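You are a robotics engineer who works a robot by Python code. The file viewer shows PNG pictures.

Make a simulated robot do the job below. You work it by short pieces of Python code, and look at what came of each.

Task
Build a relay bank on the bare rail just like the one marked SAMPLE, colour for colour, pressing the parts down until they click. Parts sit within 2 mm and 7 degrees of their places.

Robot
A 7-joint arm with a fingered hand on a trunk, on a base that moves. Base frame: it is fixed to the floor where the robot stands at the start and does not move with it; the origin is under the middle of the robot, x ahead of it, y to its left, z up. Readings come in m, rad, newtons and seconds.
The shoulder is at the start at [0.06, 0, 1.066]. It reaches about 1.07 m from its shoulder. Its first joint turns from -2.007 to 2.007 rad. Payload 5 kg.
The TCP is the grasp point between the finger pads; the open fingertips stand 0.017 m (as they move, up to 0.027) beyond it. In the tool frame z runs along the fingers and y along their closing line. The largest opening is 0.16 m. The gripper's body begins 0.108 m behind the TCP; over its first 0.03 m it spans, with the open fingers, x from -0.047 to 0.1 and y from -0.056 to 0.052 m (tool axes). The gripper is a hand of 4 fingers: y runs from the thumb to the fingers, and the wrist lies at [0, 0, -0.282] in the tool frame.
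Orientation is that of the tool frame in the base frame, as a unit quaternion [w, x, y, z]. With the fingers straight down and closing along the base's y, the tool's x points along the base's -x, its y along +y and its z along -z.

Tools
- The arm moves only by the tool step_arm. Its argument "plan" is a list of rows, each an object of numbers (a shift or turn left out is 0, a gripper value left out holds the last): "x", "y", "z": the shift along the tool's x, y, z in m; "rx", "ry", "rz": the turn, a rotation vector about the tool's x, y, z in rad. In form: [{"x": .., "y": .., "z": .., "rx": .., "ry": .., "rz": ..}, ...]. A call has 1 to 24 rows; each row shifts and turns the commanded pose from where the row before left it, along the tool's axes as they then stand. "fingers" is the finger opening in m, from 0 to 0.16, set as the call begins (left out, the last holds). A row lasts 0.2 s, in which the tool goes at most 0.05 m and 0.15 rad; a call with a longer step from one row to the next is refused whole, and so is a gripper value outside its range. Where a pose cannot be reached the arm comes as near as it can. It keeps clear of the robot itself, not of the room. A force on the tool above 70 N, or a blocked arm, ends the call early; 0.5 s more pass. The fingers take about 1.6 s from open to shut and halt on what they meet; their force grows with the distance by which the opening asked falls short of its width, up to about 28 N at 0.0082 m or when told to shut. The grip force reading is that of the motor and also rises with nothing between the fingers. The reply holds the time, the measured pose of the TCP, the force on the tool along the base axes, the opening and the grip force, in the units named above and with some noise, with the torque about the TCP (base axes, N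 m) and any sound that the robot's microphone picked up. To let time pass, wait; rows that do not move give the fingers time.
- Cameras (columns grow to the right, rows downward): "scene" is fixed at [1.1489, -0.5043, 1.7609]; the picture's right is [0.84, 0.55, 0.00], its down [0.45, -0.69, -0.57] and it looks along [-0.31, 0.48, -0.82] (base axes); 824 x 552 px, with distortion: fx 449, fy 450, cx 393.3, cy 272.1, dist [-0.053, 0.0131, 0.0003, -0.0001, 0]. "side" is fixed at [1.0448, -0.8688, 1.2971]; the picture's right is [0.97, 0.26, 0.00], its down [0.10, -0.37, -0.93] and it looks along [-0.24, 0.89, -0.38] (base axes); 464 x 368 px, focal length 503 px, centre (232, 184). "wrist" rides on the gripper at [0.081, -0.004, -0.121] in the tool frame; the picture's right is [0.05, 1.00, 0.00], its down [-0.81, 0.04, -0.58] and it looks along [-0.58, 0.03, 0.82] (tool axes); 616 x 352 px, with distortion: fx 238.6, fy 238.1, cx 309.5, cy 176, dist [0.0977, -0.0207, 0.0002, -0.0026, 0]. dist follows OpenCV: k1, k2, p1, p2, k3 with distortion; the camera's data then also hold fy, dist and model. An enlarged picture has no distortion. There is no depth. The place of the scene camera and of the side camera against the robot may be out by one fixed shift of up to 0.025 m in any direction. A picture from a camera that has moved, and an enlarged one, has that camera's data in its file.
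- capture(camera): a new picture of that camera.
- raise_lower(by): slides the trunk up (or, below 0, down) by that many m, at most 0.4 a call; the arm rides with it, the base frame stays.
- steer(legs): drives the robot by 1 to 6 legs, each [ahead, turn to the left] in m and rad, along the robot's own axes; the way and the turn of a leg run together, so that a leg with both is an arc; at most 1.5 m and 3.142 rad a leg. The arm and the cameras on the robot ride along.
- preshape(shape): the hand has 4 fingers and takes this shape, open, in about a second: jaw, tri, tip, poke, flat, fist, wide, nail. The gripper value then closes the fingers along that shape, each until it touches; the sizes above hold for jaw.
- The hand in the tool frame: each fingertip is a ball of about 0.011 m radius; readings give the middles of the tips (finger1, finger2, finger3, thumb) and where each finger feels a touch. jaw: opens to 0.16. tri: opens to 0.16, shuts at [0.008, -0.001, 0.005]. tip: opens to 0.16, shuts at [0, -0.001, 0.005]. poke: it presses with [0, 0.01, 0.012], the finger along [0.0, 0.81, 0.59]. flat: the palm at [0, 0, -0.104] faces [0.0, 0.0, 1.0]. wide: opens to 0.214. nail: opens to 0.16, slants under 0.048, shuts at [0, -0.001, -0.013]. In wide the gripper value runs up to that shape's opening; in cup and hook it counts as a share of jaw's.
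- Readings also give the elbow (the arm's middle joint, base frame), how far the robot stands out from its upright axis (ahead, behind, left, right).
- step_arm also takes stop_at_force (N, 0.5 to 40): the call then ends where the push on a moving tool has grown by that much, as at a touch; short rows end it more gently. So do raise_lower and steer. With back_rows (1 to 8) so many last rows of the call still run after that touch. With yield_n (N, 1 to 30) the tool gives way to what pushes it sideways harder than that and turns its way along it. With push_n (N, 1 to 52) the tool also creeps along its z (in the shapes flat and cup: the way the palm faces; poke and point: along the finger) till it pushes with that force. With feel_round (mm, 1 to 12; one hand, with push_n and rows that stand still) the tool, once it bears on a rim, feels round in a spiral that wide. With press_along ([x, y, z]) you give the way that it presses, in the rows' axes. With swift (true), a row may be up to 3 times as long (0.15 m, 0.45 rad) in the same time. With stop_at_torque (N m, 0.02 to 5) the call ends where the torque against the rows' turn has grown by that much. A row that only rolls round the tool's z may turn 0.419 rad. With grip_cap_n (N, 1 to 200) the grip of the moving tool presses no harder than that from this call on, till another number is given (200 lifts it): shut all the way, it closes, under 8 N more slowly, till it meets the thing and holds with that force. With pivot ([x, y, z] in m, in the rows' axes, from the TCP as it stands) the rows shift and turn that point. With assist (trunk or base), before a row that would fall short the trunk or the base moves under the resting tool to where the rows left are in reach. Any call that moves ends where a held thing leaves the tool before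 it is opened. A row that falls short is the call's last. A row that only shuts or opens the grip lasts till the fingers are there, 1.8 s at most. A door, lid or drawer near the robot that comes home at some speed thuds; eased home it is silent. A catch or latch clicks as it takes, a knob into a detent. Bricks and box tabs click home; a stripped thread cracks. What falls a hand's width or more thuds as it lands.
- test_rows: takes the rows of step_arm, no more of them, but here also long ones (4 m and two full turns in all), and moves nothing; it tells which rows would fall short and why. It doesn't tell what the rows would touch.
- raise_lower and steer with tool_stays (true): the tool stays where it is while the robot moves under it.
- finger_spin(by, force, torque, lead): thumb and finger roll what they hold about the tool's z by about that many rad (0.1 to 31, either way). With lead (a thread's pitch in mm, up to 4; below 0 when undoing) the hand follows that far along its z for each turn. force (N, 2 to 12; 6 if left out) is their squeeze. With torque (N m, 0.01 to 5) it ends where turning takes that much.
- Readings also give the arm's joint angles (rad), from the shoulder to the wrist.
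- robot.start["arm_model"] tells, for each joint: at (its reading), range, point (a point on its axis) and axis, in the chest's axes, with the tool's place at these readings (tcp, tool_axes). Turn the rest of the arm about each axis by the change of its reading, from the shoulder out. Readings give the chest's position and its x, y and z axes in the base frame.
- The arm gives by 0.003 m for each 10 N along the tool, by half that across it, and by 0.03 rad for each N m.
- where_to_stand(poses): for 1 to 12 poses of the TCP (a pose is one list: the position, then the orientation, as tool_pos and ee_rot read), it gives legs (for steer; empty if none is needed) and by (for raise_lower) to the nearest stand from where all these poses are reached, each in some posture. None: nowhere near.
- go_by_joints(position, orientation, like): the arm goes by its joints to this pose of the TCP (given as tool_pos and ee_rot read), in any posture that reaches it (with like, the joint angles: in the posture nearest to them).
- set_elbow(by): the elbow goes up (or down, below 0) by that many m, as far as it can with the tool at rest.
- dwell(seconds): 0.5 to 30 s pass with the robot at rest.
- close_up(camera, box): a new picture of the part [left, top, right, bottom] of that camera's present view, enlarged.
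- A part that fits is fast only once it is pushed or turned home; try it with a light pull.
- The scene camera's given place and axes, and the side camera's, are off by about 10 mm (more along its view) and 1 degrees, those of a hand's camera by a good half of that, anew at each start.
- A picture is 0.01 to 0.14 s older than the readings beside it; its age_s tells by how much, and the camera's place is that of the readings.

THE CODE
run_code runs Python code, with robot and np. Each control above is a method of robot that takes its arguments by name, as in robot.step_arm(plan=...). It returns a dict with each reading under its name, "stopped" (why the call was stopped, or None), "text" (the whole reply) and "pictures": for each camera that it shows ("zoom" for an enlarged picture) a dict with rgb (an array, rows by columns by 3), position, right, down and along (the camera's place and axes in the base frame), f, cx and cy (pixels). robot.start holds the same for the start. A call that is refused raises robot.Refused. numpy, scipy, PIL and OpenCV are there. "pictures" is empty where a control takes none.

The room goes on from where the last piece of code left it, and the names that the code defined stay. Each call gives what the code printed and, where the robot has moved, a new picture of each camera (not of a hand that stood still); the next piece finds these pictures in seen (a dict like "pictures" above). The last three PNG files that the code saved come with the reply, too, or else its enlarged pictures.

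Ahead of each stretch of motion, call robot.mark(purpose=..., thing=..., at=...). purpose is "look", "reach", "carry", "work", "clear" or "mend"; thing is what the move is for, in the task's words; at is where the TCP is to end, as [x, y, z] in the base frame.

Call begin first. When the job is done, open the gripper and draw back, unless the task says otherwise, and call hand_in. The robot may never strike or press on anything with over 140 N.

Request:
begin()

```text
The code runs in /workdir/runs/start0.
time: 0.0
tool_pos: [0.4892, -0.2945, 1.089]
ee_rot: [0.0, 0.0, 1.0, 0.0]
contact_force: [-0.3, 0.9, -0.9]
moment: [0.04, 0.0, 0.02]
opening: 0.1599
grasp_force: 0.1
shape: jaw
fingertips: [[0.03, 0.0901, 0.0071], [-0.0004, 0.0894, 0.0067], [-0.0302, 0.0904, 0.0073], [0.0003, -0.0921, 0.0037]]
joint angles: [0.614, 0.243, 0.016, 1.585, -0.464, 1.566, -2.63]
elbow: [0.1678, -0.0714, 1.4316]
trunk travel left (down, up): [-0.675, 0.315]
robot x, y, heading: [-0.0, 0.0012, 0.003]
stands out: [0.556, 0.302, 0.345, 0.403]
chest position: [-0.0001, 0.0004, 1.0656]
chest axes: [[1.0, 0.0, 0.0], [0.0, 1.0, 0.0], [0.0, 0.0, 1.0]]
at 0 s; pictures: scene, wrist, side
```

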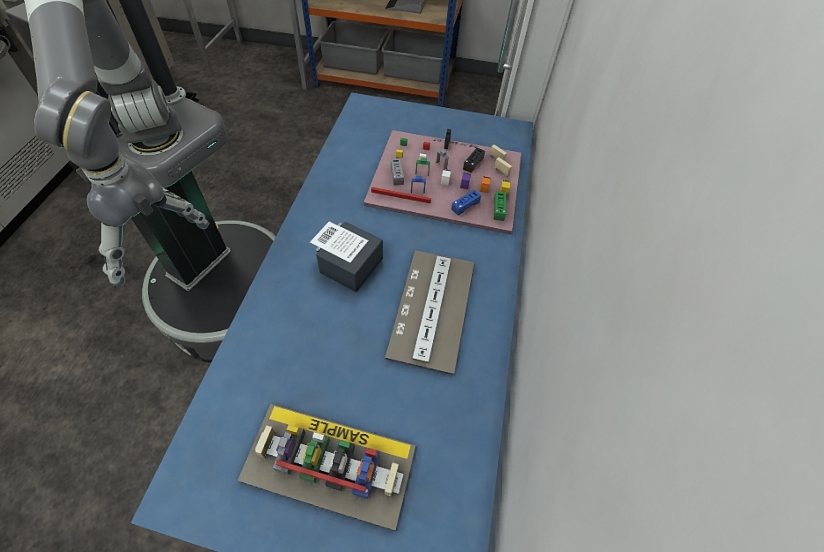

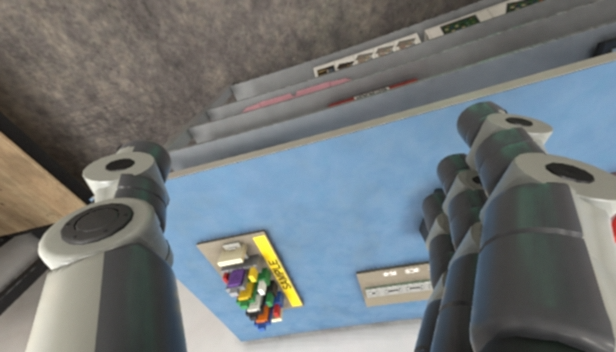

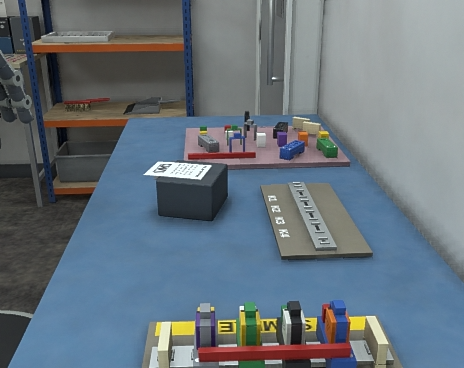

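```python
import numpy as np, cv2
from PIL import Image
print(robot.start.keys())
print(robot.start['arm_model'])
for k,p in robot.start['pictures'].items():
    print(k,{a:b for a,b in p.items() if a!='rgb'})
r1=robot.close_up(camera='scene',box=[230,390,430,540])
r2=robot.close_up(camera='scene',box=[355,115,535,245])
r3=robot.close_up(camera='scene',box=[350,240,530,380])
print(r1['text'])
for r in (r1,r2,r3):
    for k,p in r['pictures'].items():
        print(k,p['rgb'].shape,{a:b for a,b in p.items() if a!='rgb'})
```

```text
dict_keys(['stopped', 'text', 'time', 'tool_pos', 'ee_rot', 'contact_force', 'moment', 'opening', 'grasp_force', 'shape', 'fingertips', 'joint angles', 'elbow', 'trunk travel left (down, up)', 'robot x, y, heading', 'stands out', 'chest position', 'chest axes', 'pictures', 'arm_model'])
{'at': [0.61453, 0.2426, 0.01571, 1.58511, -0.46443, 1.56504, -2.63091], 'range': [[-1.95477, 1.95477], [-0.31416, 2.70526], [-2.56563, 2.56563], [0.03491, 2.56563], [-2.86234, 2.86234], [-2.86234, 2.86234], [-3.00197, 3.00197]], 'point': [[0.06, 0.0, -0.0999], [0.06, 0.0, 0.0001], [0.0827, -0.016, 0.1127], [0.1676, -0.0752, 0.3661], [0.2764, -0.1495, 0.3724], [0.49, -0.2951, 0.3045], [0.4901, -0.2951, 0.2345]], 'axis': [[0.0, 0.0, -1.0], [0.5766, 0.817, 0.0], [0.1963, -0.1385, 0.9707], [0.5641, 0.8257, 0.0038], [0.7992, -0.5448, -0.2541], [0.7559, 0.4235, -0.4992], [0.0009, 0.0006, -1.0]], 'slides': [False, False, False, False, False, False, False], 'tcp': [0.4902, -0.295, 0.0228], 'tool_axes': [[-1.0, 0.0001, -0.0009], [0.0001, 1.0, 0.0006], [0.0009, 0.0006, -1.0]]}
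scene {'position': array([ 1.1489, -0.5043,  1.7609]), 'right': array([0.8366, 0.5478, 0.    ]), 'down': array([ 0.45  , -0.6872, -0.5703]), 'along': array([-0.3124,  0.4771, -0.8215]), 'f': 449.0, 'cx': 393.3, 'cy': 272.1, 'fy': 450.0, 'dist': array([-0.053 ,  0.0131,  0.0003, -0.0001,  0.    ]), 'model': 'radial', 'age_s': 0.031}
wrist {'position': array([ 0.4089, -0.2998,  1.2101]), 'right': array([-5.150e-02,  9.987e-01,  3.000e-04]), 'down': array([0.8143, 0.0417, 0.579 ]), 'along': array([ 0.5782,  0.03  , -0.8154]), 'f': 238.6, 'cx': 309.5, 'cy': 176.0, 'fy': 238.1, 'dist': array([ 0.0977, -0.0207,  0.0002, -0.0026,  0.    ]), 'model': 'radial', 'age_s': 0.04}
side {'position': array([ 1.0448, -0.8688,  1.2971]), 'right': array([0.966 , 0.2584, 0.    ]), 'down': array([ 0.0978, -0.3658, -0.9255]), 'along': array([-0.2391,  0.8941, -0.3787]), 'f': 503.4, 'cx': 232.0, 'cy': 184.0, 'age_s': 0.038}
3.53 times; it has an f, cx and cy of its own
zoom (549, 824, 3) {'position': array([ 1.1489, -0.5043,  1.7609]), 'right': array([0.8366, 0.5478, 0.    ]), 'down': array([ 0.45  , -0.6872, -0.5703]), 'along': array([-0.3124,  0.4771, -0.8215]), 'f': 1586.4, 'cx': 641.1, 'cy': -417.4, 'age_s': 0.031}
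zoom (549, 824, 3) {'position': array([ 1.1489, -0.5043,  1.7609]), 'right': array([0.8366, 0.5478, 0.    ]), 'down': array([ 0.45  , -0.6872, -0.5703]), 'along': array([-0.3124,  0.4771, -0.8215]), 'f': 1874.0, 'cx': 193.3, 'cy': 662.1, 'age_s': 0.031}
zoom (549, 824, 3) {'position': array([ 1.1489, -0.5043,  1.7609]), 'right': array([0.8366, 0.5478, 0.    ]), 'down': array([ 0.45  , -0.6872, -0.5703]), 'along': array([-0.3124,  0.4771, -0.8215]), 'f': 1752.8, 'cx': 227.8, 'cy': 125.7, 'age_s': 0.031}
at 0 s; pictures: 002_zoom.png, 003_zoom.png, 004_zoom.png
```

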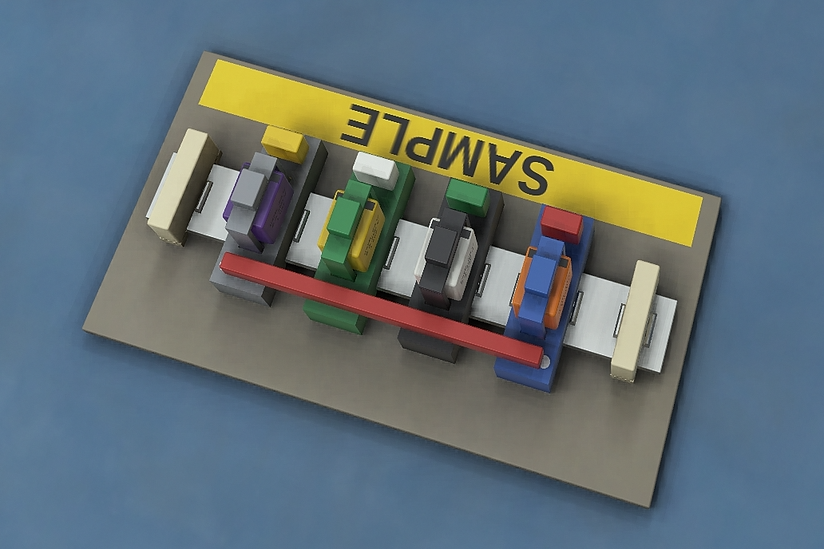

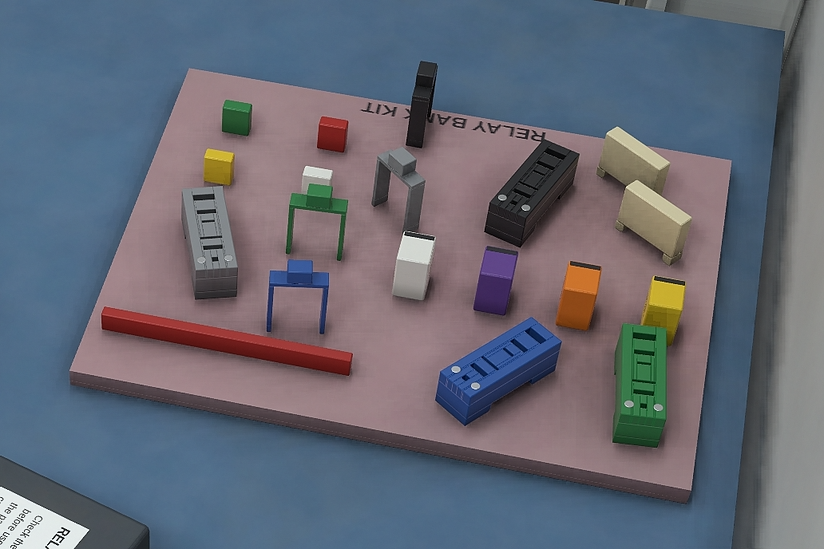

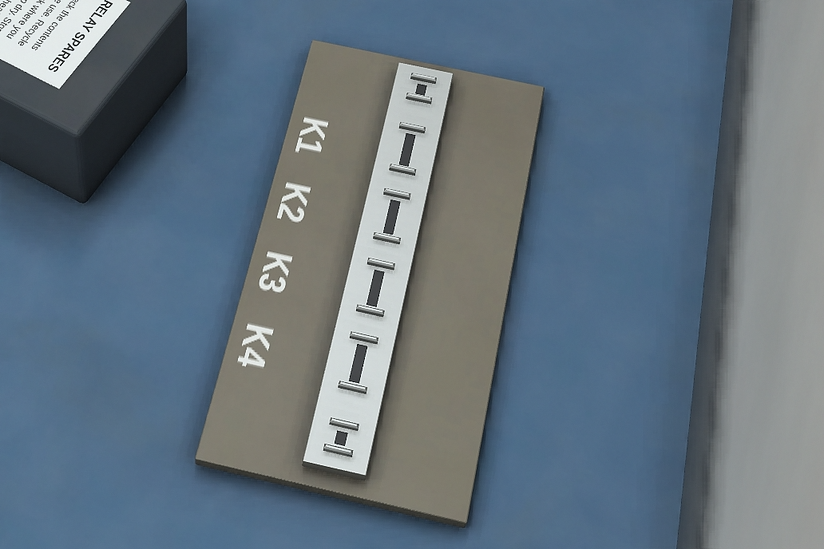

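```python
def zoom(cam,box,name=None):
    r=robot.close_up(camera=cam,box=box)
    p=r['pictures']['zoom']
    if name: Image.fromarray(p['rgb']).save(name)
    return p
Z={}
Z['side_sample']=zoom('side',[140,285,270,368])
Z['side_sample2']=zoom('side',[270,285,400,368])
Z['side_kit']=zoom('side',[180,100,270,175])
print(Z['side_kit']['rgb'].shape)
```

```text
(368, 464, 3)
at 0 s; pictures: 005_zoom.png, 006_zoom.png, 007_zoom.png
```

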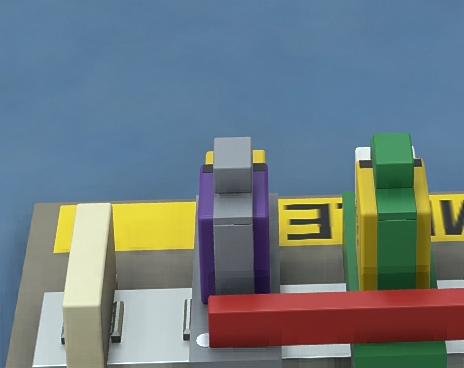

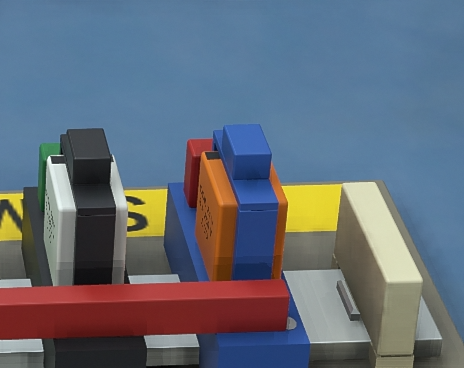

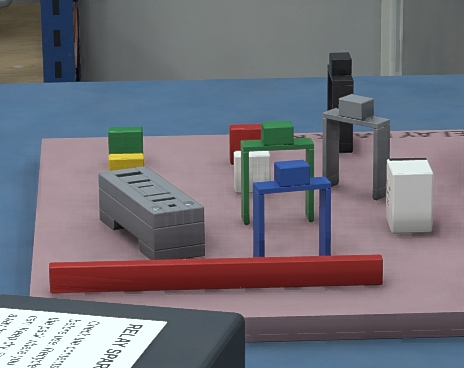

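```python
Z['side_kit2']=zoom('side',[265,100,355,175])
Z['side_rail']=zoom('side',[255,172,380,267])
Z['box']=zoom('scene',[300,210,400,295])
```

```text
at 0 s; pictures: 008_zoom.png, 009_zoom.png, 010_zoom.png
```

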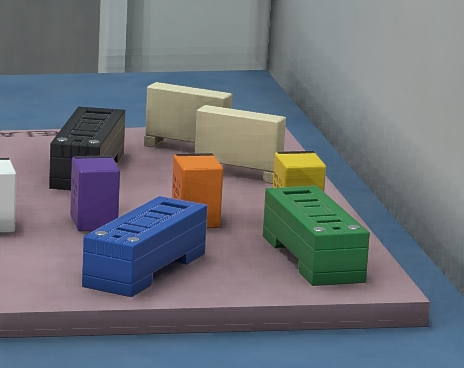

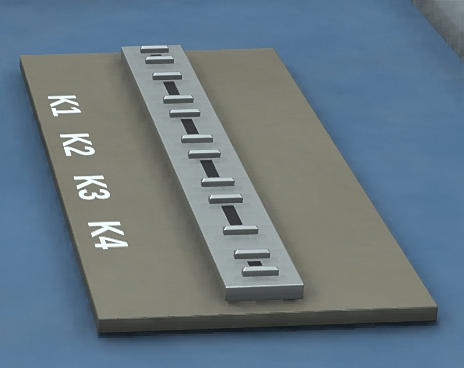

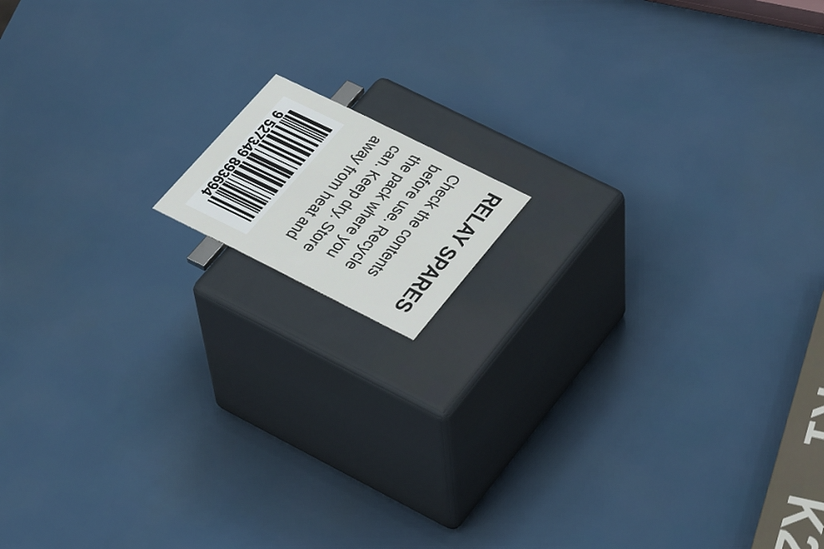

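```python
Z['s1']=zoom('scene',[245,410,345,490])
Z['s2']=zoom('scene',[320,430,420,510])
print({a:b for a,b in Z['s1'].items() if a!='rgb'})
```

```text
{'position': array([ 1.1489, -0.5043,  1.7609]), 'right': array([0.8366, 0.5478, 0.    ]), 'down': array([ 0.45  , -0.6872, -0.5703]), 'along': array([-0.3124,  0.4771, -0.8215]), 'f': 2979.9, 'cx': 1073.5, 'cy': -918.2, 'age_s': 0.031}
at 0 s; pictures: 011_zoom.png, 012_zoom.png
```

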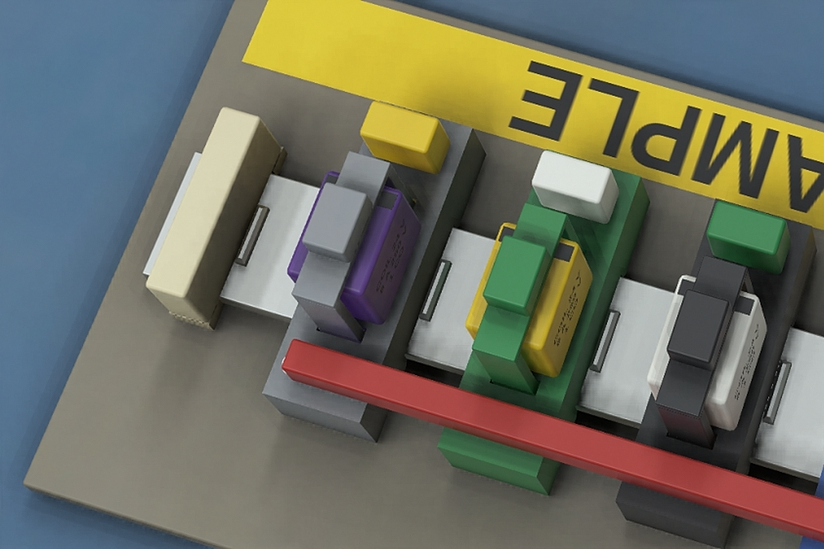

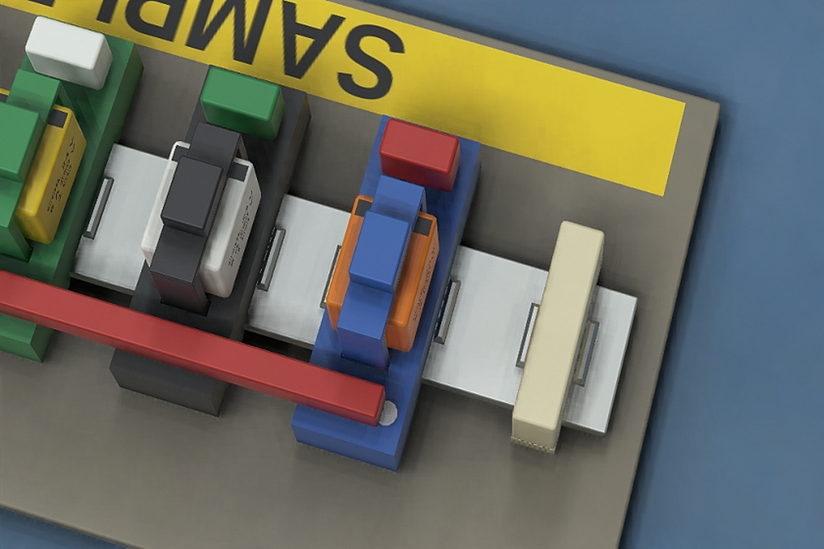

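```python
Z['k1']=zoom('scene',[365,130,465,210])
Z['k2']=zoom('scene',[430,125,530,200])
Z['k3']=zoom('scene',[430,160,530,235])
```

```text
at 0 s; pictures: 013_zoom.png, 014_zoom.png, 015_zoom.png
```

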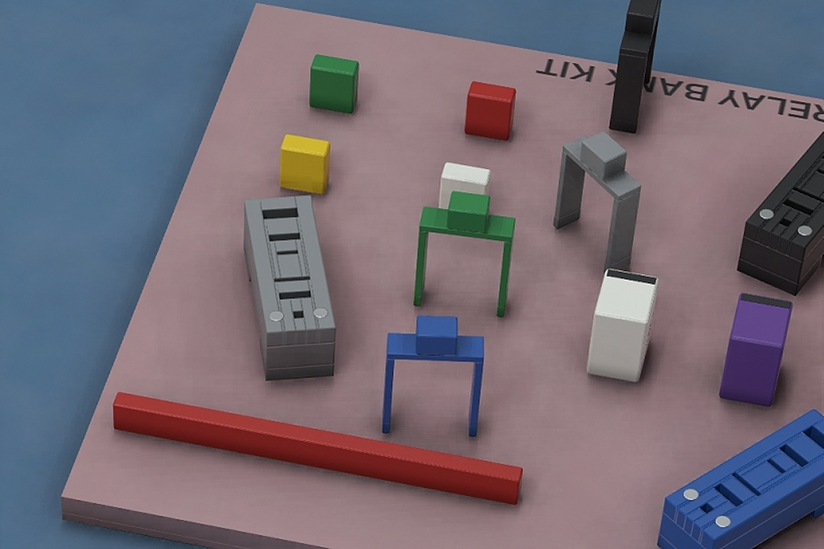

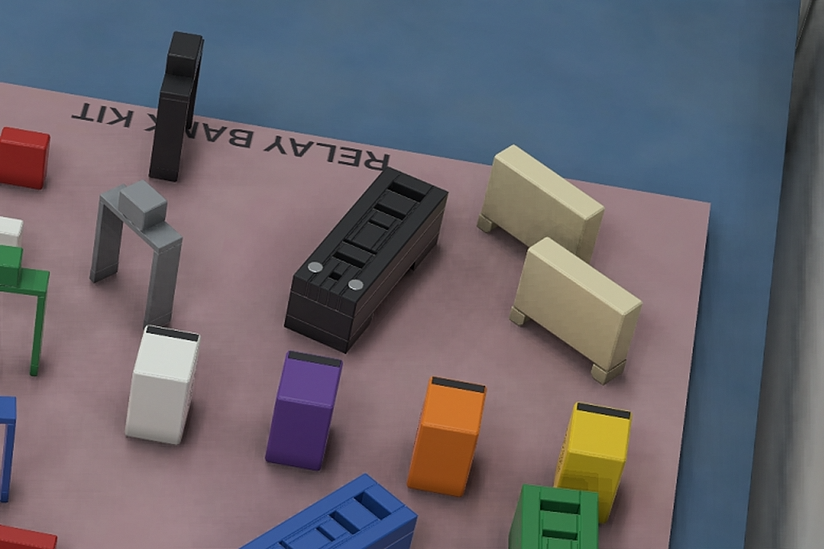

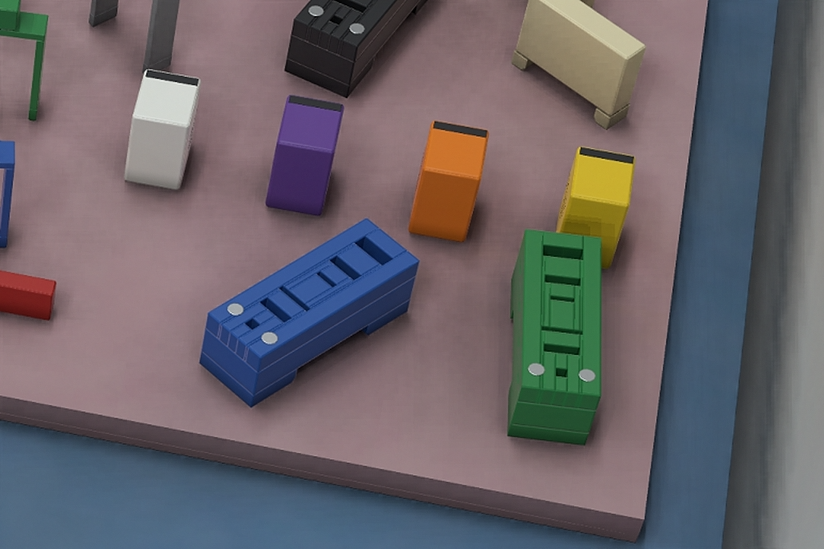

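```python
from scipy.spatial.transform import Rotation as Rot
from scipy.optimize import least_squares
np.set_printoptions(precision=4,suppress=True,linewidth=160)
def camR(p): 
    M=np.array([p['right'],p['down'],p['along']],float)
    u,s,vt=np.linalg.svd(M); return u@vt
def camK(p): return np.array([[p['f'],0,p['cx']],[0,p.get('fy',p['f']),p['cy']],[0,0,1.]])
def ray(p,uv):
    d=p.get('dist',None)
    if d is not None:
        n=cv2.undistortPointsIter(np.array([[uv]],float),camK(p),np.array(d,float),None,None,(cv2.TERM_CRITERIA_COUNT|cv2.TERM_CRITERIA_EPS,50,1e-10))[0,0]
    else:
        n=np.array([(uv[0]-p['cx'])/p['f'],(uv[1]-p['cy'])/p.get('fy',p['f'])])
    v=camR(p).T@np.array([n[0],n[1],1.]); return np.array(p['position'],float),v/np.linalg.norm(v)
def proj(p,X):
    X=np.atleast_2d(np.array(X,float)); c=(X-np.array(p['position']))@camR(p).T
    d=p.get('dist',None)
    uv,_=cv2.projectPoints(c,np.zeros(3),np.zeros(3),camK(p),np.array(d,float) if d is not None else np.zeros(5))
    return uv[:,0,:]
def onz(p,uv,z):
    o,v=ray(p,uv); return o+v*(z-o[2])/v[2]
def tri(*obs):
    A=np.zeros((3,3));b=np.zeros(3);rs=[]
    for p,uv in obs:
        o,v=ray(p,uv);M=np.eye(3)-np.outer(v,v);A+=M;b+=M@o;rs.append((o,M))
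    X=np.linalg.solve(A,b); return X,[round(float(np.linalg.norm(M@(X-o))),4) for o,M in rs]
Z['sample']=r1['pictures']['zoom'];Z['kit']=r2['pictures']['zoom'];Z['rail']=r3['pictures']['zoom']
pl=[((313,40),(20,55)),((544,87),(273,48)),((467,522),(437,306)),((195,459),(98,319))]
for a,b in pl: print('plate',tri((Z['rail'],a),(Z['side_rail'],b)))
for a,b in [((399,62),(121,46)),((453,73),(181,45)),((366,473),(304,285)),((303,461),(225,287))]: print('rail',tri((Z['rail'],a),(Z['side_rail'],b)))
print('kit',tri((Z['kit'],(189,68)),(Z['side_kit'],(41,138))), tri((Z['kit'],(691,489)),(Z['side_kit2'],(429,301))))
print('sample',tri((Z['sample'],(205,51)),(Z['side_sample'],(35,203))),tri((Z['sample'],(721,197)),(Z['side_sample2'],(381,181))))
S=robot.start['pictures']
print('table',tri((S['scene'],(351,93)),(S['side'],(128,119))),tri((S['scene'],(534,122)),(S['side'],(322,115))))
```

```text
plate (array([0.8434, 0.0732, 0.9058]), [0.0104, 0.0104])
plate (array([0.9783, 0.1182, 0.9061]), [0.0103, 0.0103])
plate (array([ 1.0707, -0.148 ,  0.9025]), [0.009, 0.009])
plate (array([ 0.9346, -0.1948,  0.9025]), [0.0092, 0.0092])
rail (array([0.8982, 0.0821, 0.9133]), [0.0103, 0.0103])
rail (array([0.9296, 0.0926, 0.9131]), [0.0106, 0.0106])
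rail (array([ 1.0152, -0.1557,  0.909 ]), [0.0096, 0.0096])
rail (array([ 0.9839, -0.168 ,  0.91  ]), [0.009, 0.009])
kit (array([0.5589, 0.4098, 0.914 ]), [0.0119, 0.0119]) (array([1.0145, 0.2512, 0.9112]), [0.0112, 0.0112])
sample (array([ 0.8031, -0.3961,  0.9019]), [0.009, 0.009]) (array([ 1.0778, -0.3091,  0.9011]), [0.0082, 0.0082])
table (array([0.3305, 0.5134, 0.8983]), [0.012, 0.012]) (array([0.9004, 0.6826, 0.9088]), [0.0203, 0.0203])
at 0 s; pictures: none, as the robot has not moved
```

```python
for n,uv in dict(c1=(351,93),c2=(131,522),c3=(534,122),c4=(490,551),mid=(260,268)).items(): print(n,onz(S['scene'],uv,0.895))
print('kit corners',[onz(Z['kit'],uv,0.912) for uv in [(189,68),(731,160),(691,489),(70,372)]])
print('plate',[onz(Z['rail'],a,0.903) for a,b in pl])
print('sample',[onz(Z['sample'],a,0.903) for a in [(205,51),(721,197),(651,506),(82,328)]])
print('box',[onz(Z['box'],a,0.895) for a in [(217,405),(455,529),(625,316)]])
r=robot.capture(camera='wrist'); print(r.keys()); print(r['text'])
for uv in [(170,176),(400,112),(600,66)]: print('edge wrist',onz(r['pictures']['wrist'],uv,0.895))
Z['w0']=zoom('wrist',[150,0,616,200])
Z['base']=zoom('scene',[100,130,330,400])
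```

```text
c1 [0.3119 0.5204 0.895 ]
c2 [ 0.7275 -0.6899  0.895 ]
c3 [0.8748 0.7105 0.895 ]
c4 [ 1.2635 -0.3851  0.895 ]
mid [ 0.5484 -0.1648  0.895 ]
kit corners [array([0.5434, 0.4149, 0.912 ]), array([0.904 , 0.5347, 0.912 ]), array([1.0034, 0.2533, 0.912 ]), array([0.6428, 0.1296, 0.912 ])]
plate [array([0.8313, 0.0766, 0.903 ]), array([0.9671, 0.1226, 0.903 ]), array([ 1.0618, -0.1464,  0.903 ]), array([ 0.9252, -0.1942,  0.903 ])]
sample [array([ 0.794 , -0.3972,  0.903 ]), array([ 1.0699, -0.308 ,  0.903 ]), array([ 1.1152, -0.4444,  0.903 ]), array([ 0.8372, -0.5349,  0.903 ])]
box [array([ 0.6759, -0.0973,  0.895 ]), array([ 0.7795, -0.0931,  0.895 ]), array([0.7774, 0.0172, 0.895 ])]
dict_keys(['stopped', 'text', 'taken', 'pictures'])
taken
edge wrist [ 0.6435 -0.5065  0.895 ]
edge wrist [ 0.5208 -0.1723  0.895 ]
edge wrist [0.4611 0.036  0.895 ]
at 0 s; pictures: 017_zoom.png, 018_zoom.png
```

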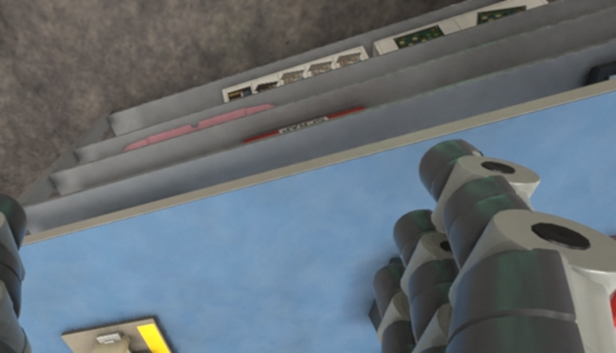

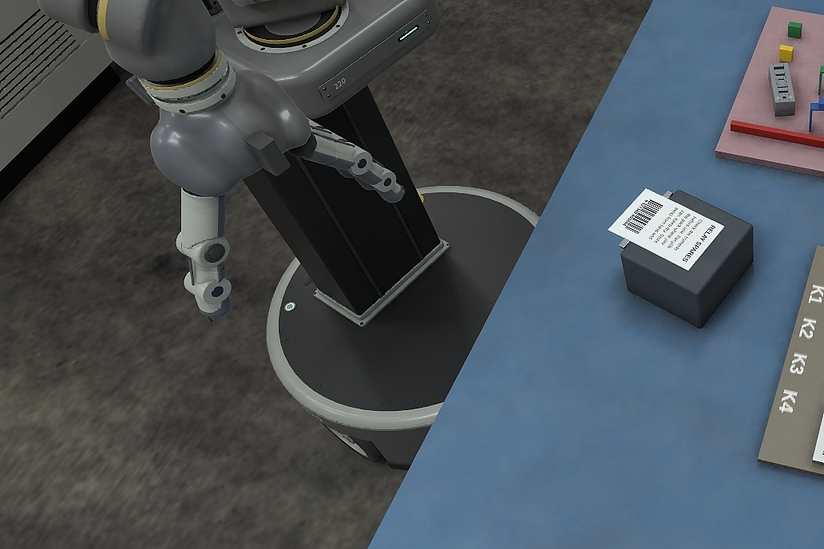

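```python
Z['w_sample']=zoom('wrist',[190,225,310,335])
Z['w_rail']=zoom('wrist',[345,255,445,315])
Z['w_s2']=zoom('wrist',[205,235,295,290])
for k in ['w_sample','w_rail']: print({a:b for a,b in Z[k].items() if a!='rgb'})
def quat(R):
    q=Rot.from_matrix(R).as_quat(); return [q[3],q[0],q[1],q[2]]
def Rq(q): return Rot.from_quat([q[1],q[2],q[3],q[0]]).as_matrix()
def Rz(a): return Rot.from_euler('z',a).as_matrix()
R0=Rq([0,0,1,0])
th=np.radians(19)
U=np.array([np.cos(th),np.sin(th),0]);V=np.array([-np.sin(th),np.cos(th),0])
parts=dict(sock_grey=((206,235),.935),sock_black=((533,182),.935),sock_blue=((502,357),.935),sock_green=((641,367),.935),
 rel_white=((417,245),.942),rel_purple=((499,262),.942),rel_orange=((582,277),.942),rel_yellow=((666,291),.942),
 mod_green=((237,104),.93),mod_red=((333,121),.93),mod_yellow=((220,153),.93),mod_white=((318,171),.93),
 clip_black=((427,68),.965),clip_grey=((402,155),.965),clip_green=((320,189),.965),clip_blue=((300,266),.965),
 end1=((638,147),.945),end2=((660,201),.945),bar=((228,334),.925))
for k,(uv,z) in parts.items():
    X=onz(Z['kit'],uv,z); print(k,X,'u,v',round(X@U,3),round(X@V,3))
```

```text
{'position': array([ 0.4089, -0.2998,  1.2101]), 'right': array([-0.0515,  0.9987,  0.0003]), 'down': array([0.8143, 0.0417, 0.579 ]), 'along': array([ 0.5782,  0.03  , -0.8154]), 'f': 795.6, 'cx': 500.3, 'cy': -159.5, 'age_s': 0.04}
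{'position': array([ 0.4089, -0.2998,  1.2101]), 'right': array([-0.0515,  0.9987,  0.0003]), 'down': array([0.8143, 0.0417, 0.579 ]), 'along': array([ 0.5782,  0.03  , -0.8154]), 'f': 1437.1, 'cx': -192.2, 'cy': -461.4, 'age_s': 0.04}
sock_grey [0.66   0.2571 0.935 ] u,v 0.708 0.028
sock_black [0.8113 0.4159 0.935 ] u,v 0.903 0.129
sock_blue [0.8679 0.2656 0.935 ] u,v 0.907 -0.031
sock_green [0.9419 0.3042 0.935 ] u,v 0.99 -0.019
rel_white [0.7802 0.3157 0.942 ] u,v 0.84 0.044
rel_purple [0.8306 0.3304 0.942 ] u,v 0.893 0.042
rel_orange [0.8799 0.3468 0.942 ] u,v 0.945 0.041
rel_yellow [0.9287 0.3641 0.942 ] u,v 0.997 0.042
mod_green [0.6045 0.3813 0.93  ] u,v 0.696 0.164
mod_red [0.6682 0.402  0.93  ] u,v 0.763 0.163
mod_yellow [0.6219 0.3329 0.93  ] u,v 0.696 0.112
mod_white [0.6857 0.3534 0.93  ] u,v 0.763 0.111
clip_black [0.7132 0.4439 0.965 ] u,v 0.819 0.188
clip_grey [0.7421 0.3595 0.965 ] u,v 0.819 0.098
clip_green [0.7149 0.3035 0.965 ] u,v 0.775 0.054
clip_blue [0.7402 0.2378 0.965 ] u,v 0.777 -0.016
end1 [0.8573 0.4728 0.945 ] u,v 0.965 0.168
end2 [0.8916 0.4332 0.945 ] u,v 0.984 0.119
bar [0.7137 0.1995 0.925 ] u,v 0.74 -0.044
at 0 s; pictures: 019_zoom.png, 020_zoom.png, 021_zoom.png
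```

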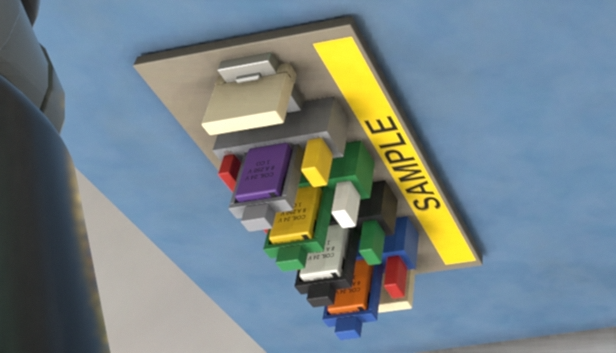

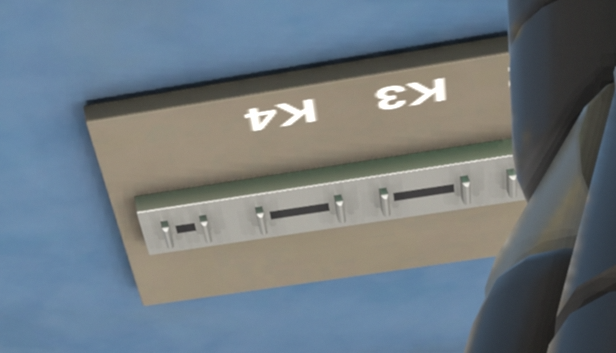

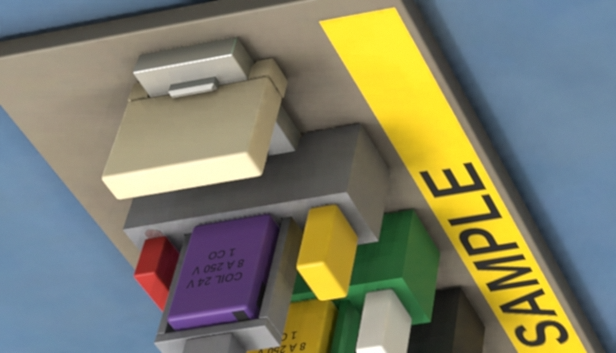

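```python
def adj(p,x):
    # x: rotvec(3) in base axes, shift(3)
    q=dict(p); Rd=Rot.from_rotvec(x[:3]).as_matrix(); M=camR(p)@Rd.T
    q['right'],q['down'],q['along']=M; q['position']=np.array(p['position'])+x[3:6]; return q
obs={
'pA':[('rail',(313,40)),('side_rail',(20,55))],
'pB':[('rail',(544,87)),('side_rail',(273,48))],
'pC':[('rail',(467,522)),('side_rail',(437,306)),('w_rail',(145,305))],
'pD':[('rail',(195,459)),('side_rail',(98,319)),('w_rail',(87,120))],
'rA':[('rail',(399,62)),('side_rail',(121,46))],
'rB':[('rail',(453,73)),('side_rail',(181,45))],
'rC':[('rail',(366,473)),('side_rail',(304,285)),('w_rail',(150,254))],
'rD':[('rail',(303,461)),('side_rail',(225,287)),('w_rail',(137,211))],
'sA':[('sample',(205,51)),('side_sample',(35,203)),('w_sample',(351,26))],
'sB':[('sample',(721,197)),('side_sample2',(381,181)),('w_sample',(476,265))],
'sD':[('sample',(82,328)),('w_sample',(136,66))],
'yA':[('sample',(217,59)),('side_sample',(60,206)),('w_sample',(348,38))],
'yD':[('sample',(198,104)),('side_sample',(54,253)),('w_sample',(313,43))],
'yB':[('sample',(703,197)),('w_sample',(474,262))],
'yC':[('sample',(692,247)),('w_sample',(446,265))],
'kA':[('kit',(189,68)),('side_kit',(41,138))],
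'kC':[('kit',(691,489)),('side_kit2',(429,301))],
}
camof=lambda k:'side' if k.startswith('side') else ('wrist' if k.startswith('w_') else 'scene')
names=list(obs)
X0=np.array([tri(*[(Z[k],uv) for k,uv in obs[n]])[0] for n in names])
def res(x):
    c=dict(scene=x[0:6],side=x[6:12],wrist=x[12:18]);P=dict(zip(names,x[18:].reshape(-1,3)));r=[]
    for n in names:
        for k,uv in obs[n]: r+=list((proj(adj(Z[k],c[camof(k)]),P[n])[0]-uv)/1.2)
    r+=list(x[0:3]/0.015)+list(x[3:6]/0.018)+list(x[6:9]/0.015)+list(x[9:12]/0.018)+list(x[12:15]/0.008)+list(x[15:18]/0.005)
    zz=[P[n][2] for n in ['pA','pB','pC','pD','sA','sB','sD','yA','yB','yC','yD']]; r+=list((np.array(zz)-np.mean(zz))/0.0003)
    zz=[P[n][2] for n in ['rA','rB','rC','rD']]; r+=list((np.array(zz)-np.mean(zz))/0.0003)
    r+=[(P['kA'][2]-P['kC'][2])/0.0003]
    return np.array(r)
sol=least_squares(res,np.r_[np.zeros(18),X0.ravel()])
CA=dict(scene=sol.x[0:6],side=sol.x[6:12],wrist=sol.x[12:18]);print(CA,sol.cost)
P=dict(zip(names,sol.x[18:].reshape(-1,3)))
for n in names: print(n,P[n])
D=lambda a,b:round(float(np.linalg.norm(P[a]-P[b])),4)
print(D('pA','pB'),D('pB','pC'),D('rA','rB'),D('rC','rD'),D('rB','rC'),D('sA','sB'),D('sA','sD'))
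def C(k): return adj(Z[k],CA[camof(k)])
```

```text
{'scene': array([ 0.0311, -0.0078, -0.0054,  0.0026, -0.0088, -0.0025]), 'side': array([ 0.0012,  0.0046,  0.011 , -0.0021,  0.0018, -0.0103]), 'wrist': array([ 0.001 ,  0.0069, -0.0004, -0.    ,  0.0005,  0.001 ])} 20.937229044179
pA [0.8274 0.1285 0.8715]
pB [0.9698 0.1782 0.8715]
pC [ 1.0691 -0.1097  0.8714]
pD [ 0.9266 -0.1598  0.8714]
rA [0.8852 0.1386 0.8791]
rB [0.9185 0.1499 0.879 ]
rC [ 1.0112 -0.1194  0.879 ]
rD [ 0.9781 -0.1314  0.879 ]
sA [ 0.7913 -0.3727  0.8714]
sB [ 1.0774 -0.2817  0.8716]
sD [ 0.8372 -0.5149  0.8714]
yA [ 0.8011 -0.3731  0.8718]
yD [ 0.8091 -0.3971  0.8715]
yB [ 1.0696 -0.2862  0.8717]
yC [ 1.0779 -0.3106  0.8715]
kA [0.515  0.5039 0.8742]
kC [1.0072 0.3266 0.8742]
0.1509 0.3046 0.0351 0.0352 0.2848 0.3002 0.1494
at 0 s; pictures: none, as the robot has not moved
```

```python
ex=P['sB']-P['sA'];ex[2]=0;ex/=np.linalg.norm(ex); ey=np.array([-ex[1],ex[0],0]); 
so=P['sA']+ex*0.150-ey*0.075
loc=lambda X:np.round(np.array([(X-so)@ex,(X-so)@ey,X[2]-so[2]])*1000,1)
def T(n,*o):
    X,e=tri(*[(C(k),uv) for k,uv in o]); print(n,loc(X),e); return X
T('end top far-left',('s1',(224,107)),('side_sample',(77,204)),('w_s2',(262,181)))
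T('end top near-left',('s1',(146,284)),('side_sample',(63,297)),('w_s2',(103,181)))
T('end top near-right',('s1',(183,297)),('side_sample',(99,297)),('w_s2',(113,199)))
T('sock grey far right top',('s1',(473,127)),('w_s2',(369,243)))
T('sock grey near left top',('s1',(263,391)),('w_s2',(123,228)))
T('mod yellow top far-left',('s1',(373,100)),('side_sample',(206,150)),('w_s2',(321,262)))
T('mod yellow top far-right',('s1',(440,118)),('side_sample',(264,150)),('w_s2',(344,298)))
T('bar top near-left',('s1',(283,366)),('side_sample',(208,313)),('w_s2',(135,272)))
T('bar top near-right',('s2',(377,414)),('side_sample2',(289,302)))
T('bar top far-right',('s2',(386,388)),('side_sample2',(287,281)))
T('clip grey knob near-left',('s1',(302,243)),('side_sample',(214,168)))
T('clip grey knob far-right',('s1',(369,195)),('side_sample',(252,137)))
T('clip blue knob near-left',('s2',(349,276)),('side_sample2',(232,153)))
T('clip blue knob far-right',('s2',(411,221)),('side_sample2',(261,125)))
T('clip blue top near-left',('s2',(337,326)),('side_sample2',(238,203)))
T('clip blue top near-right',('s2',(382,338)),('side_sample2',(277,202)))
T('relay orange far-left',('s2',(357,195)),('side_sample2',(202,152)))
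T('mod red far-left',('s2',(389,119)),('side_sample2',(186,140)))
T('sock blue near right',('s2',(398,457)),('side_sample2',(309,341)))
T('sock blue far left',('s2',(383,115)),('side_sample2',(168,184)))
T('end2 far left',('s2',(563,221)),('side_sample2',(342,183)))
T('end2 near right',('s2',(558,426)),('side_sample2',(422,280)))
zt=so[2]
for n,k,pts,z in [('blue sock top','s2',[(383,115),(482,143),(398,457),(291,424)],.028),('rail','s2',[(637,297),(605,433)],.0075),('rail','s1',[(195,152),(143,272)],.0075)]:
    print(n,[loc(onz(C(k),uv,zt+z)) for uv in pts])
```

```text
end top far-left [-125.1   24.7   41.2] [0.0019, 0.0042, 0.0057]
end top near-left [-127.6  -24.5   38.9] [0.0009, 0.0008, 0.0005]
end top near-right [-117.   -25.3   38.7] [0.0007, 0.0013, 0.0012]
sock grey far right top [-61.4  38.8  28.9] [0.0012, 0.0012]
sock grey near left top [-89.  -40.1  27.2] [0.0, 0.0]
mod yellow top far-left [-85.   34.4  50. ] [0.0002, 0.0004, 0.0003]
mod yellow top far-right [-65.3  34.3  50.2] [0.0002, 0.0002, 0.0002]
bar top near-left [-82.7 -34.7  40.7] [0.0003, 0.0002, 0.0002]
bar top near-right [ 83.9 -34.2  39.2] [0.0005, 0.0005]
bar top far-right [ 84.6 -28.2  42.2] [0.0005, 0.0005]
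clip grey knob near-left [-80.4 -11.5  76.8] [0.0, 0.0]
clip grey knob far-right [-68.7   4.6  76.4] [0.0001, 0.0001]
clip blue knob near-left [ 69.7 -11.4  77.6] [0.0006, 0.0006]
clip blue knob far-right [81.8  5.1 76.4] [0.0005, 0.0005]
clip blue top near-left [ 69.7 -21.5  66.6] [0.0002, 0.0002]
clip blue top near-right [ 81.6 -21.2  66.5] [0.0, 0.0]
relay orange far-left [65.  10.5 62.6] [0.0003, 0.0003]
mod red far-left [65.8 34.1 50.2] [0.0001, 0.0001]
sock blue near right [ 90.4 -40.3  28.8] [0.0006, 0.0006]
sock blue far left [61.8 39.9 28. ] [0.0001, 0.0001]
end2 far left [117.4  24.3  38.4] [0.0001, 0.0001]
end2 near right [129.2 -23.9  37.3] [0.0, 0.0]
blue sock top [array([61.7, 40. , 28. ]), array([90.1, 40.2, 28. ]), array([ 90.9, -40.4,  28. ]), array([ 61.8, -40.4,  28. ])]
rail [array([140.7,  17.8,   7.5]), array([141. , -17.1,   7.5])]
rail [array([-140. ,   17. ,    7.5]), array([-139.8,  -17.3,    7.5])]
at 0 s; pictures: none, as the robot has not moved
```

```python
Z['scene']=S['scene'];Z['side']=S['side'];Z['w_full']=S['wrist']
rv=P['rB']+P['rA']-P['rC']-P['rD']; th=np.arctan2(rv[1],rv[0])-np.pi/2; print(np.degrees(th))
U=np.array([np.cos(th),np.sin(th),0]);V=np.array([-np.sin(th),np.cos(th),0])
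uvz=lambda X:np.round([X@U,X@V,X[2]],4)
zt=0.863
for n,uv in dict(c1=(351,93),c2=(131,522),c3=(534,122),c4=(490,551),mid=(260,268)).items(): print(n,uvz(onz(C('scene'),uv,zt)))
for uv in [(170,176),(400,112),(600,66)]: print('edge wrist',uvz(onz(C('w_full'),uv,zt)))
print('rail c',uvz((P['rA']+P['rB']+P['rC']+P['rD'])/4))
def T2(n,*o):
    X,e=tri(*[(C(k),uv) for k,uv in o]); print(n,uvz(X),e); return X
T2('grey screw L',('k1',(276,316)),('side_kit',(158,207)))
T2('green screw L',('k3',(536,369)),('side_kit2',(319,230)))
T2('green screw R',('k3',(587,375)),('side_kit2',(354,227)))
T2('blue screw L',('k3',(235,309)),('side_kit2',(102,235)))
T2('bar L',('k1',(114,401)),('side_kit',(49,268)))
T2('white relay',('k1',(608,269)),('side_kit',(389,159)))
T2('yellow relay',('k3',(634,155)),('side_kit2',(317,152)))
T2('clip blue knob',('k1',(417,316)),('side_kit',(275,162)))
T2('box top',('box',(441,420)),('side',(210,186)))
print('chest',[uvz(onz(C('base'),uv,z)) for uv in [(440,25),(335,122)] for z in (0.8,0.9)])
print('base rim',[onz(C('base'),uv,0.3) for uv in [(268,320),(350,412),(440,187),(530,207),(430,422)]])
Z['wall']=zoom('side',[290,60,464,260])
Z['wall2']=zoom('scene',[470,60,600,260])
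```

```text
19.001910271645382
c1 [0.4571 0.49   0.863 ]
c2 [ 0.4673 -0.8728  0.863 ]
c3 [1.0923 0.4992 0.863 ]
c4 [ 1.091  -0.7584  0.863 ]
mid [ 0.4642 -0.2953  0.863 ]
edge wrist [ 0.4566 -0.7135  0.863 ]
edge wrist [ 0.4494 -0.3223  0.863 ]
edge wrist [ 0.4624 -0.0831  0.863 ]
rail c [ 0.8996 -0.2998  0.879 ]
grey screw L [0.718  0.0728 0.9024] [0.0008, 0.0008]
green screw L [1.0101 0.0178 0.9005] [0.0001, 0.0001]
green screw R [1.0284 0.0189 0.9013] [0.0, 0.0]
blue screw L [0.8992 0.0191 0.9002] [0.0006, 0.0006]
bar L [0.6624 0.0229 0.8871] [0.0005, 0.0005]
white relay [0.8451 0.1305 0.9086] [0.0004, 0.0004]
yellow relay [1.0347 0.1325 0.9082] [0.0011, 0.0011]
clip blue knob [0.7784 0.0582 0.9295] [0.0006, 0.0006]
box top [ 0.7133 -0.3046  0.9358] [0.0008, 0.0008]
chest [array([0.1065, 0.2082, 0.8   ]), array([0.1916, 0.0967, 0.9   ]), array([ 0.0594, -0.0449,  0.8   ]), array([ 0.1494, -0.1299,  0.9   ])]
base rim [array([-0.1709, -0.213 ,  0.3   ]), array([ 0.115 , -0.2638,  0.3   ]), array([-0.1495,  0.2218,  0.3   ]), array([0.0506, 0.2875, 0.3   ]), array([ 0.2495, -0.1988,  0.3   ])]
at 0 s; pictures: 022_zoom.png, 023_zoom.png
```

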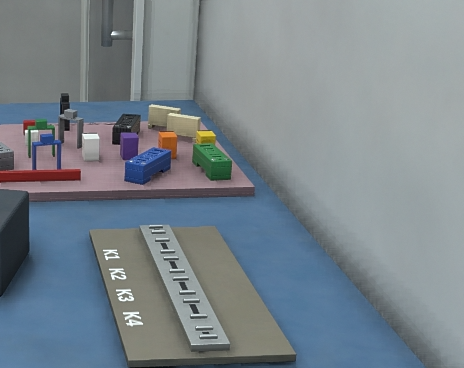

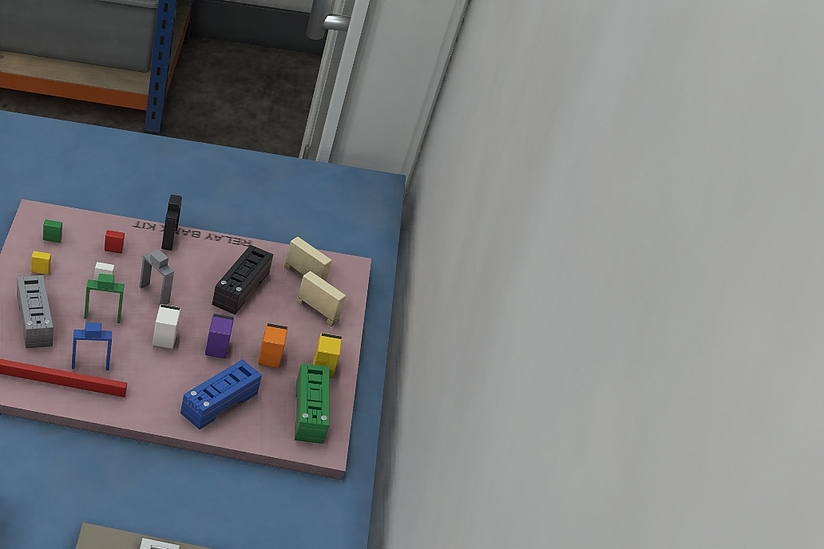

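```python
AM=robot.start['arm_model']
q0=np.array(AM['at']);rng=np.array(AM['range']);pts=np.array(AM['point']);axs=np.array(AM['axis']);axs/=np.linalg.norm(axs,axis=1)[:,None]
T0=np.array(AM['tool_axes']).T; u_,s_,v_=np.linalg.svd(T0);T0=u_@v_; tcp0=np.array(AM['tcp'])
def fk(q,full=False):
    R=np.eye(3);t=np.zeros(3);js=[]
    for i in range(7):
        js.append(R@pts[i]+t)
        Ri=Rot.from_rotvec(axs[i]*(q[i]-q0[i])).as_matrix()
        t=R@(pts[i]-Ri@pts[i])+t; R=R@Ri
    return (R@tcp0+t,R@T0,js) if full else (R@tcp0+t,R@T0)
def ik(p,R,base,head,cz,qi=None,w=0.003):
    Rb=Rz(head);pl_=Rb.T@(np.array(p)-np.array([base[0],base[1],cz]));Rl=Rb.T@R
    qi=q0 if qi is None else qi
    def f(q):
        a,b=fk(q); return np.r_[a-pl_,0.3*Rot.from_matrix(b@Rl.T).as_rotvec(),w*(q-qi)]
    s=least_squares(f,np.clip(qi,rng[:,0]+.02,rng[:,1]-.02),bounds=(rng[:,0]+.01,rng[:,1]-.01)); return s.x,np.linalg.norm(f(s.x)[:6])
W=lambda u,v,z:U*u+V*v+np.array([0,0,z])
def Rt(yaw,lean=0,roll=0):
    # yaw: deg from (tool y = +V); lean: deg, wrist toward tool +x ; roll: wrist toward tool +y
    return Rz(th+np.radians(yaw))@R0@Rot.from_euler('y',-np.radians(lean)).as_matrix()@Rot.from_euler('x',np.radians(roll)).as_matrix()
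print(Rt(0,20)[:,2],Rt(90,0,20)[:,2])
for bu,bv in [(0.12,-0.05),(0.12,0.03)]:
  for cz in (1.066,1.15,1.22):
    out=[]
    for n,p,R in [('yel',W(1.024,.12,.90),Rt(0)),('yel15',W(1.024,.12,.90),Rt(0,15)),('yel25',W(1.024,.12,.90),Rt(0,25)),('K4',W(.9,-.375,.895),Rt(90)),('E4',W(.9,-.423,.90),Rt(90)),('E4l',W(.9,-.423,.90),Rt(90,0,10)),('E1',W(1.0,.25,.90),Rt(50)),('E1l',W(1.0,.25,.90),Rt(50,20))]:
        q,e=ik(p,R,W(bu,bv,0),th,cz); out.append((n,round(e,3),round(q[3],2)))
    print(bu,bv,cz,out)
print(robot.where_to_stand(poses=[list(W(1.024,.12,.90))+quat(Rt(0)),list(W(.9,-.423,.90))+quat(Rt(90))])['text'])
print(robot.where_to_stand(poses=[list(W(1.024,.12,.90))+quat(Rt(0,20)),list(W(.9,-.423,.90))+quat(Rt(90))])['text'])
print(robot.where_to_stand(poses=[list(W(1.024,.12,.90))+quat(Rt(0,25))])['text'])
print(robot.where_to_stand(poses=[list(W(.9,-.3,.90))+quat(Rt(90))])['text'])
```

```text
[ 0.3234  0.1114 -0.9397] [ 0.3234  0.1114 -0.9397]
0.12 -0.05 1.066 [('yel', np.float64(0.062), np.float64(0.2)), ('yel15', np.float64(0.009), np.float64(0.21)), ('yel25', np.float64(0.0), np.float64(0.79)), ('K4', np.float64(0.13), np.float64(1.36)), ('E4', np.float64(0.147), np.float64(1.34)), ('E4l', np.float64(0.114), np.float64(1.38)), ('E1', np.float64(0.071), np.float64(0.2)), ('E1l', np.float64(0.01), np.float64(0.21))]
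0.12 -0.05 1.15 [('yel', np.float64(0.057), np.float64(0.2)), ('yel15', np.float64(0.004), np.float64(0.22)), ('yel25', np.float64(0.0), np.float64(0.84)), ('K4', np.float64(0.115), np.float64(1.32)), ('E4', np.float64(0.131), np.float64(1.3)), ('E4l', np.float64(0.1), np.float64(1.34)), ('E1', np.float64(0.066), np.float64(0.2)), ('E1l', np.float64(0.005), np.float64(0.22))]
0.12 -0.05 1.22 [('yel', np.float64(0.057), np.float64(0.2)), ('yel15', np.float64(0.005), np.float64(0.22)), ('yel25', np.float64(0.0), np.float64(0.81)), ('K4', np.float64(0.106), np.float64(1.26)), ('E4', np.float64(0.122), np.float64(1.25)), ('E4l', np.float64(0.09), np.float64(1.28)), ('E1', np.float64(0.066), np.float64(0.2)), ('E1l', np.float64(0.007), np.float64(0.22))]
0.12 0.03 1.066 [('yel', np.float64(0.053), np.float64(0.2)), ('yel15', np.float64(0.001), np.float64(0.32)), ('yel25', np.float64(0.0), np.float64(0.91)), ('K4', np.float64(0.156), np.float64(1.33)), ('E4', np.float64(0.173), np.float64(1.3)), ('E4l', np.float64(0.141), np.float64(1.33)), ('E1', np.float64(0.053), np.float64(0.2)), ('E1l', np.float64(0.0), np.float64(0.45))]
0.12 0.03 1.15 [('yel', np.float64(0.048), np.float64(0.2)), ('yel15', np.float64(0.0), np.float64(0.48)), ('yel25', np.float64(0.0), np.float64(0.94)), ('K4', np.float64(0.141), np.float64(1.29)), ('E4', np.float64(0.158), np.float64(1.26)), ('E4l', np.float64(0.127), np.float64(1.29)), ('E1', np.float64(0.048), np.float64(0.2)), ('E1l', np.float64(0.0), np.float64(0.55))]
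0.12 0.03 1.22 [('yel', np.float64(0.048), np.float64(0.2)), ('yel15', np.float64(0.0), np.float64(0.46)), ('yel25', np.float64(0.0), np.float64(0.92)), ('K4', np.float64(0.132), np.float64(1.23)), ('E4', np.float64(0.148), np.float64(1.21)), ('E4l', np.float64(0.118), np.float64(1.23)), ('E1', np.float64(0.048), np.float64(0.2)), ('E1l', np.float64(0.0), np.float64(0.53))]
legs: None
by: None
legs: None
by: None
legs: [[0.0, 1.25], [0.2372, 0.0], [0.0, -1.25]]
by: 0.0
legs: [[0.0, -0.785], [0.3182, 0.0], [0.0, 0.785]]
by: 0.1
at 0 s; pictures: scene, wrist, side
```

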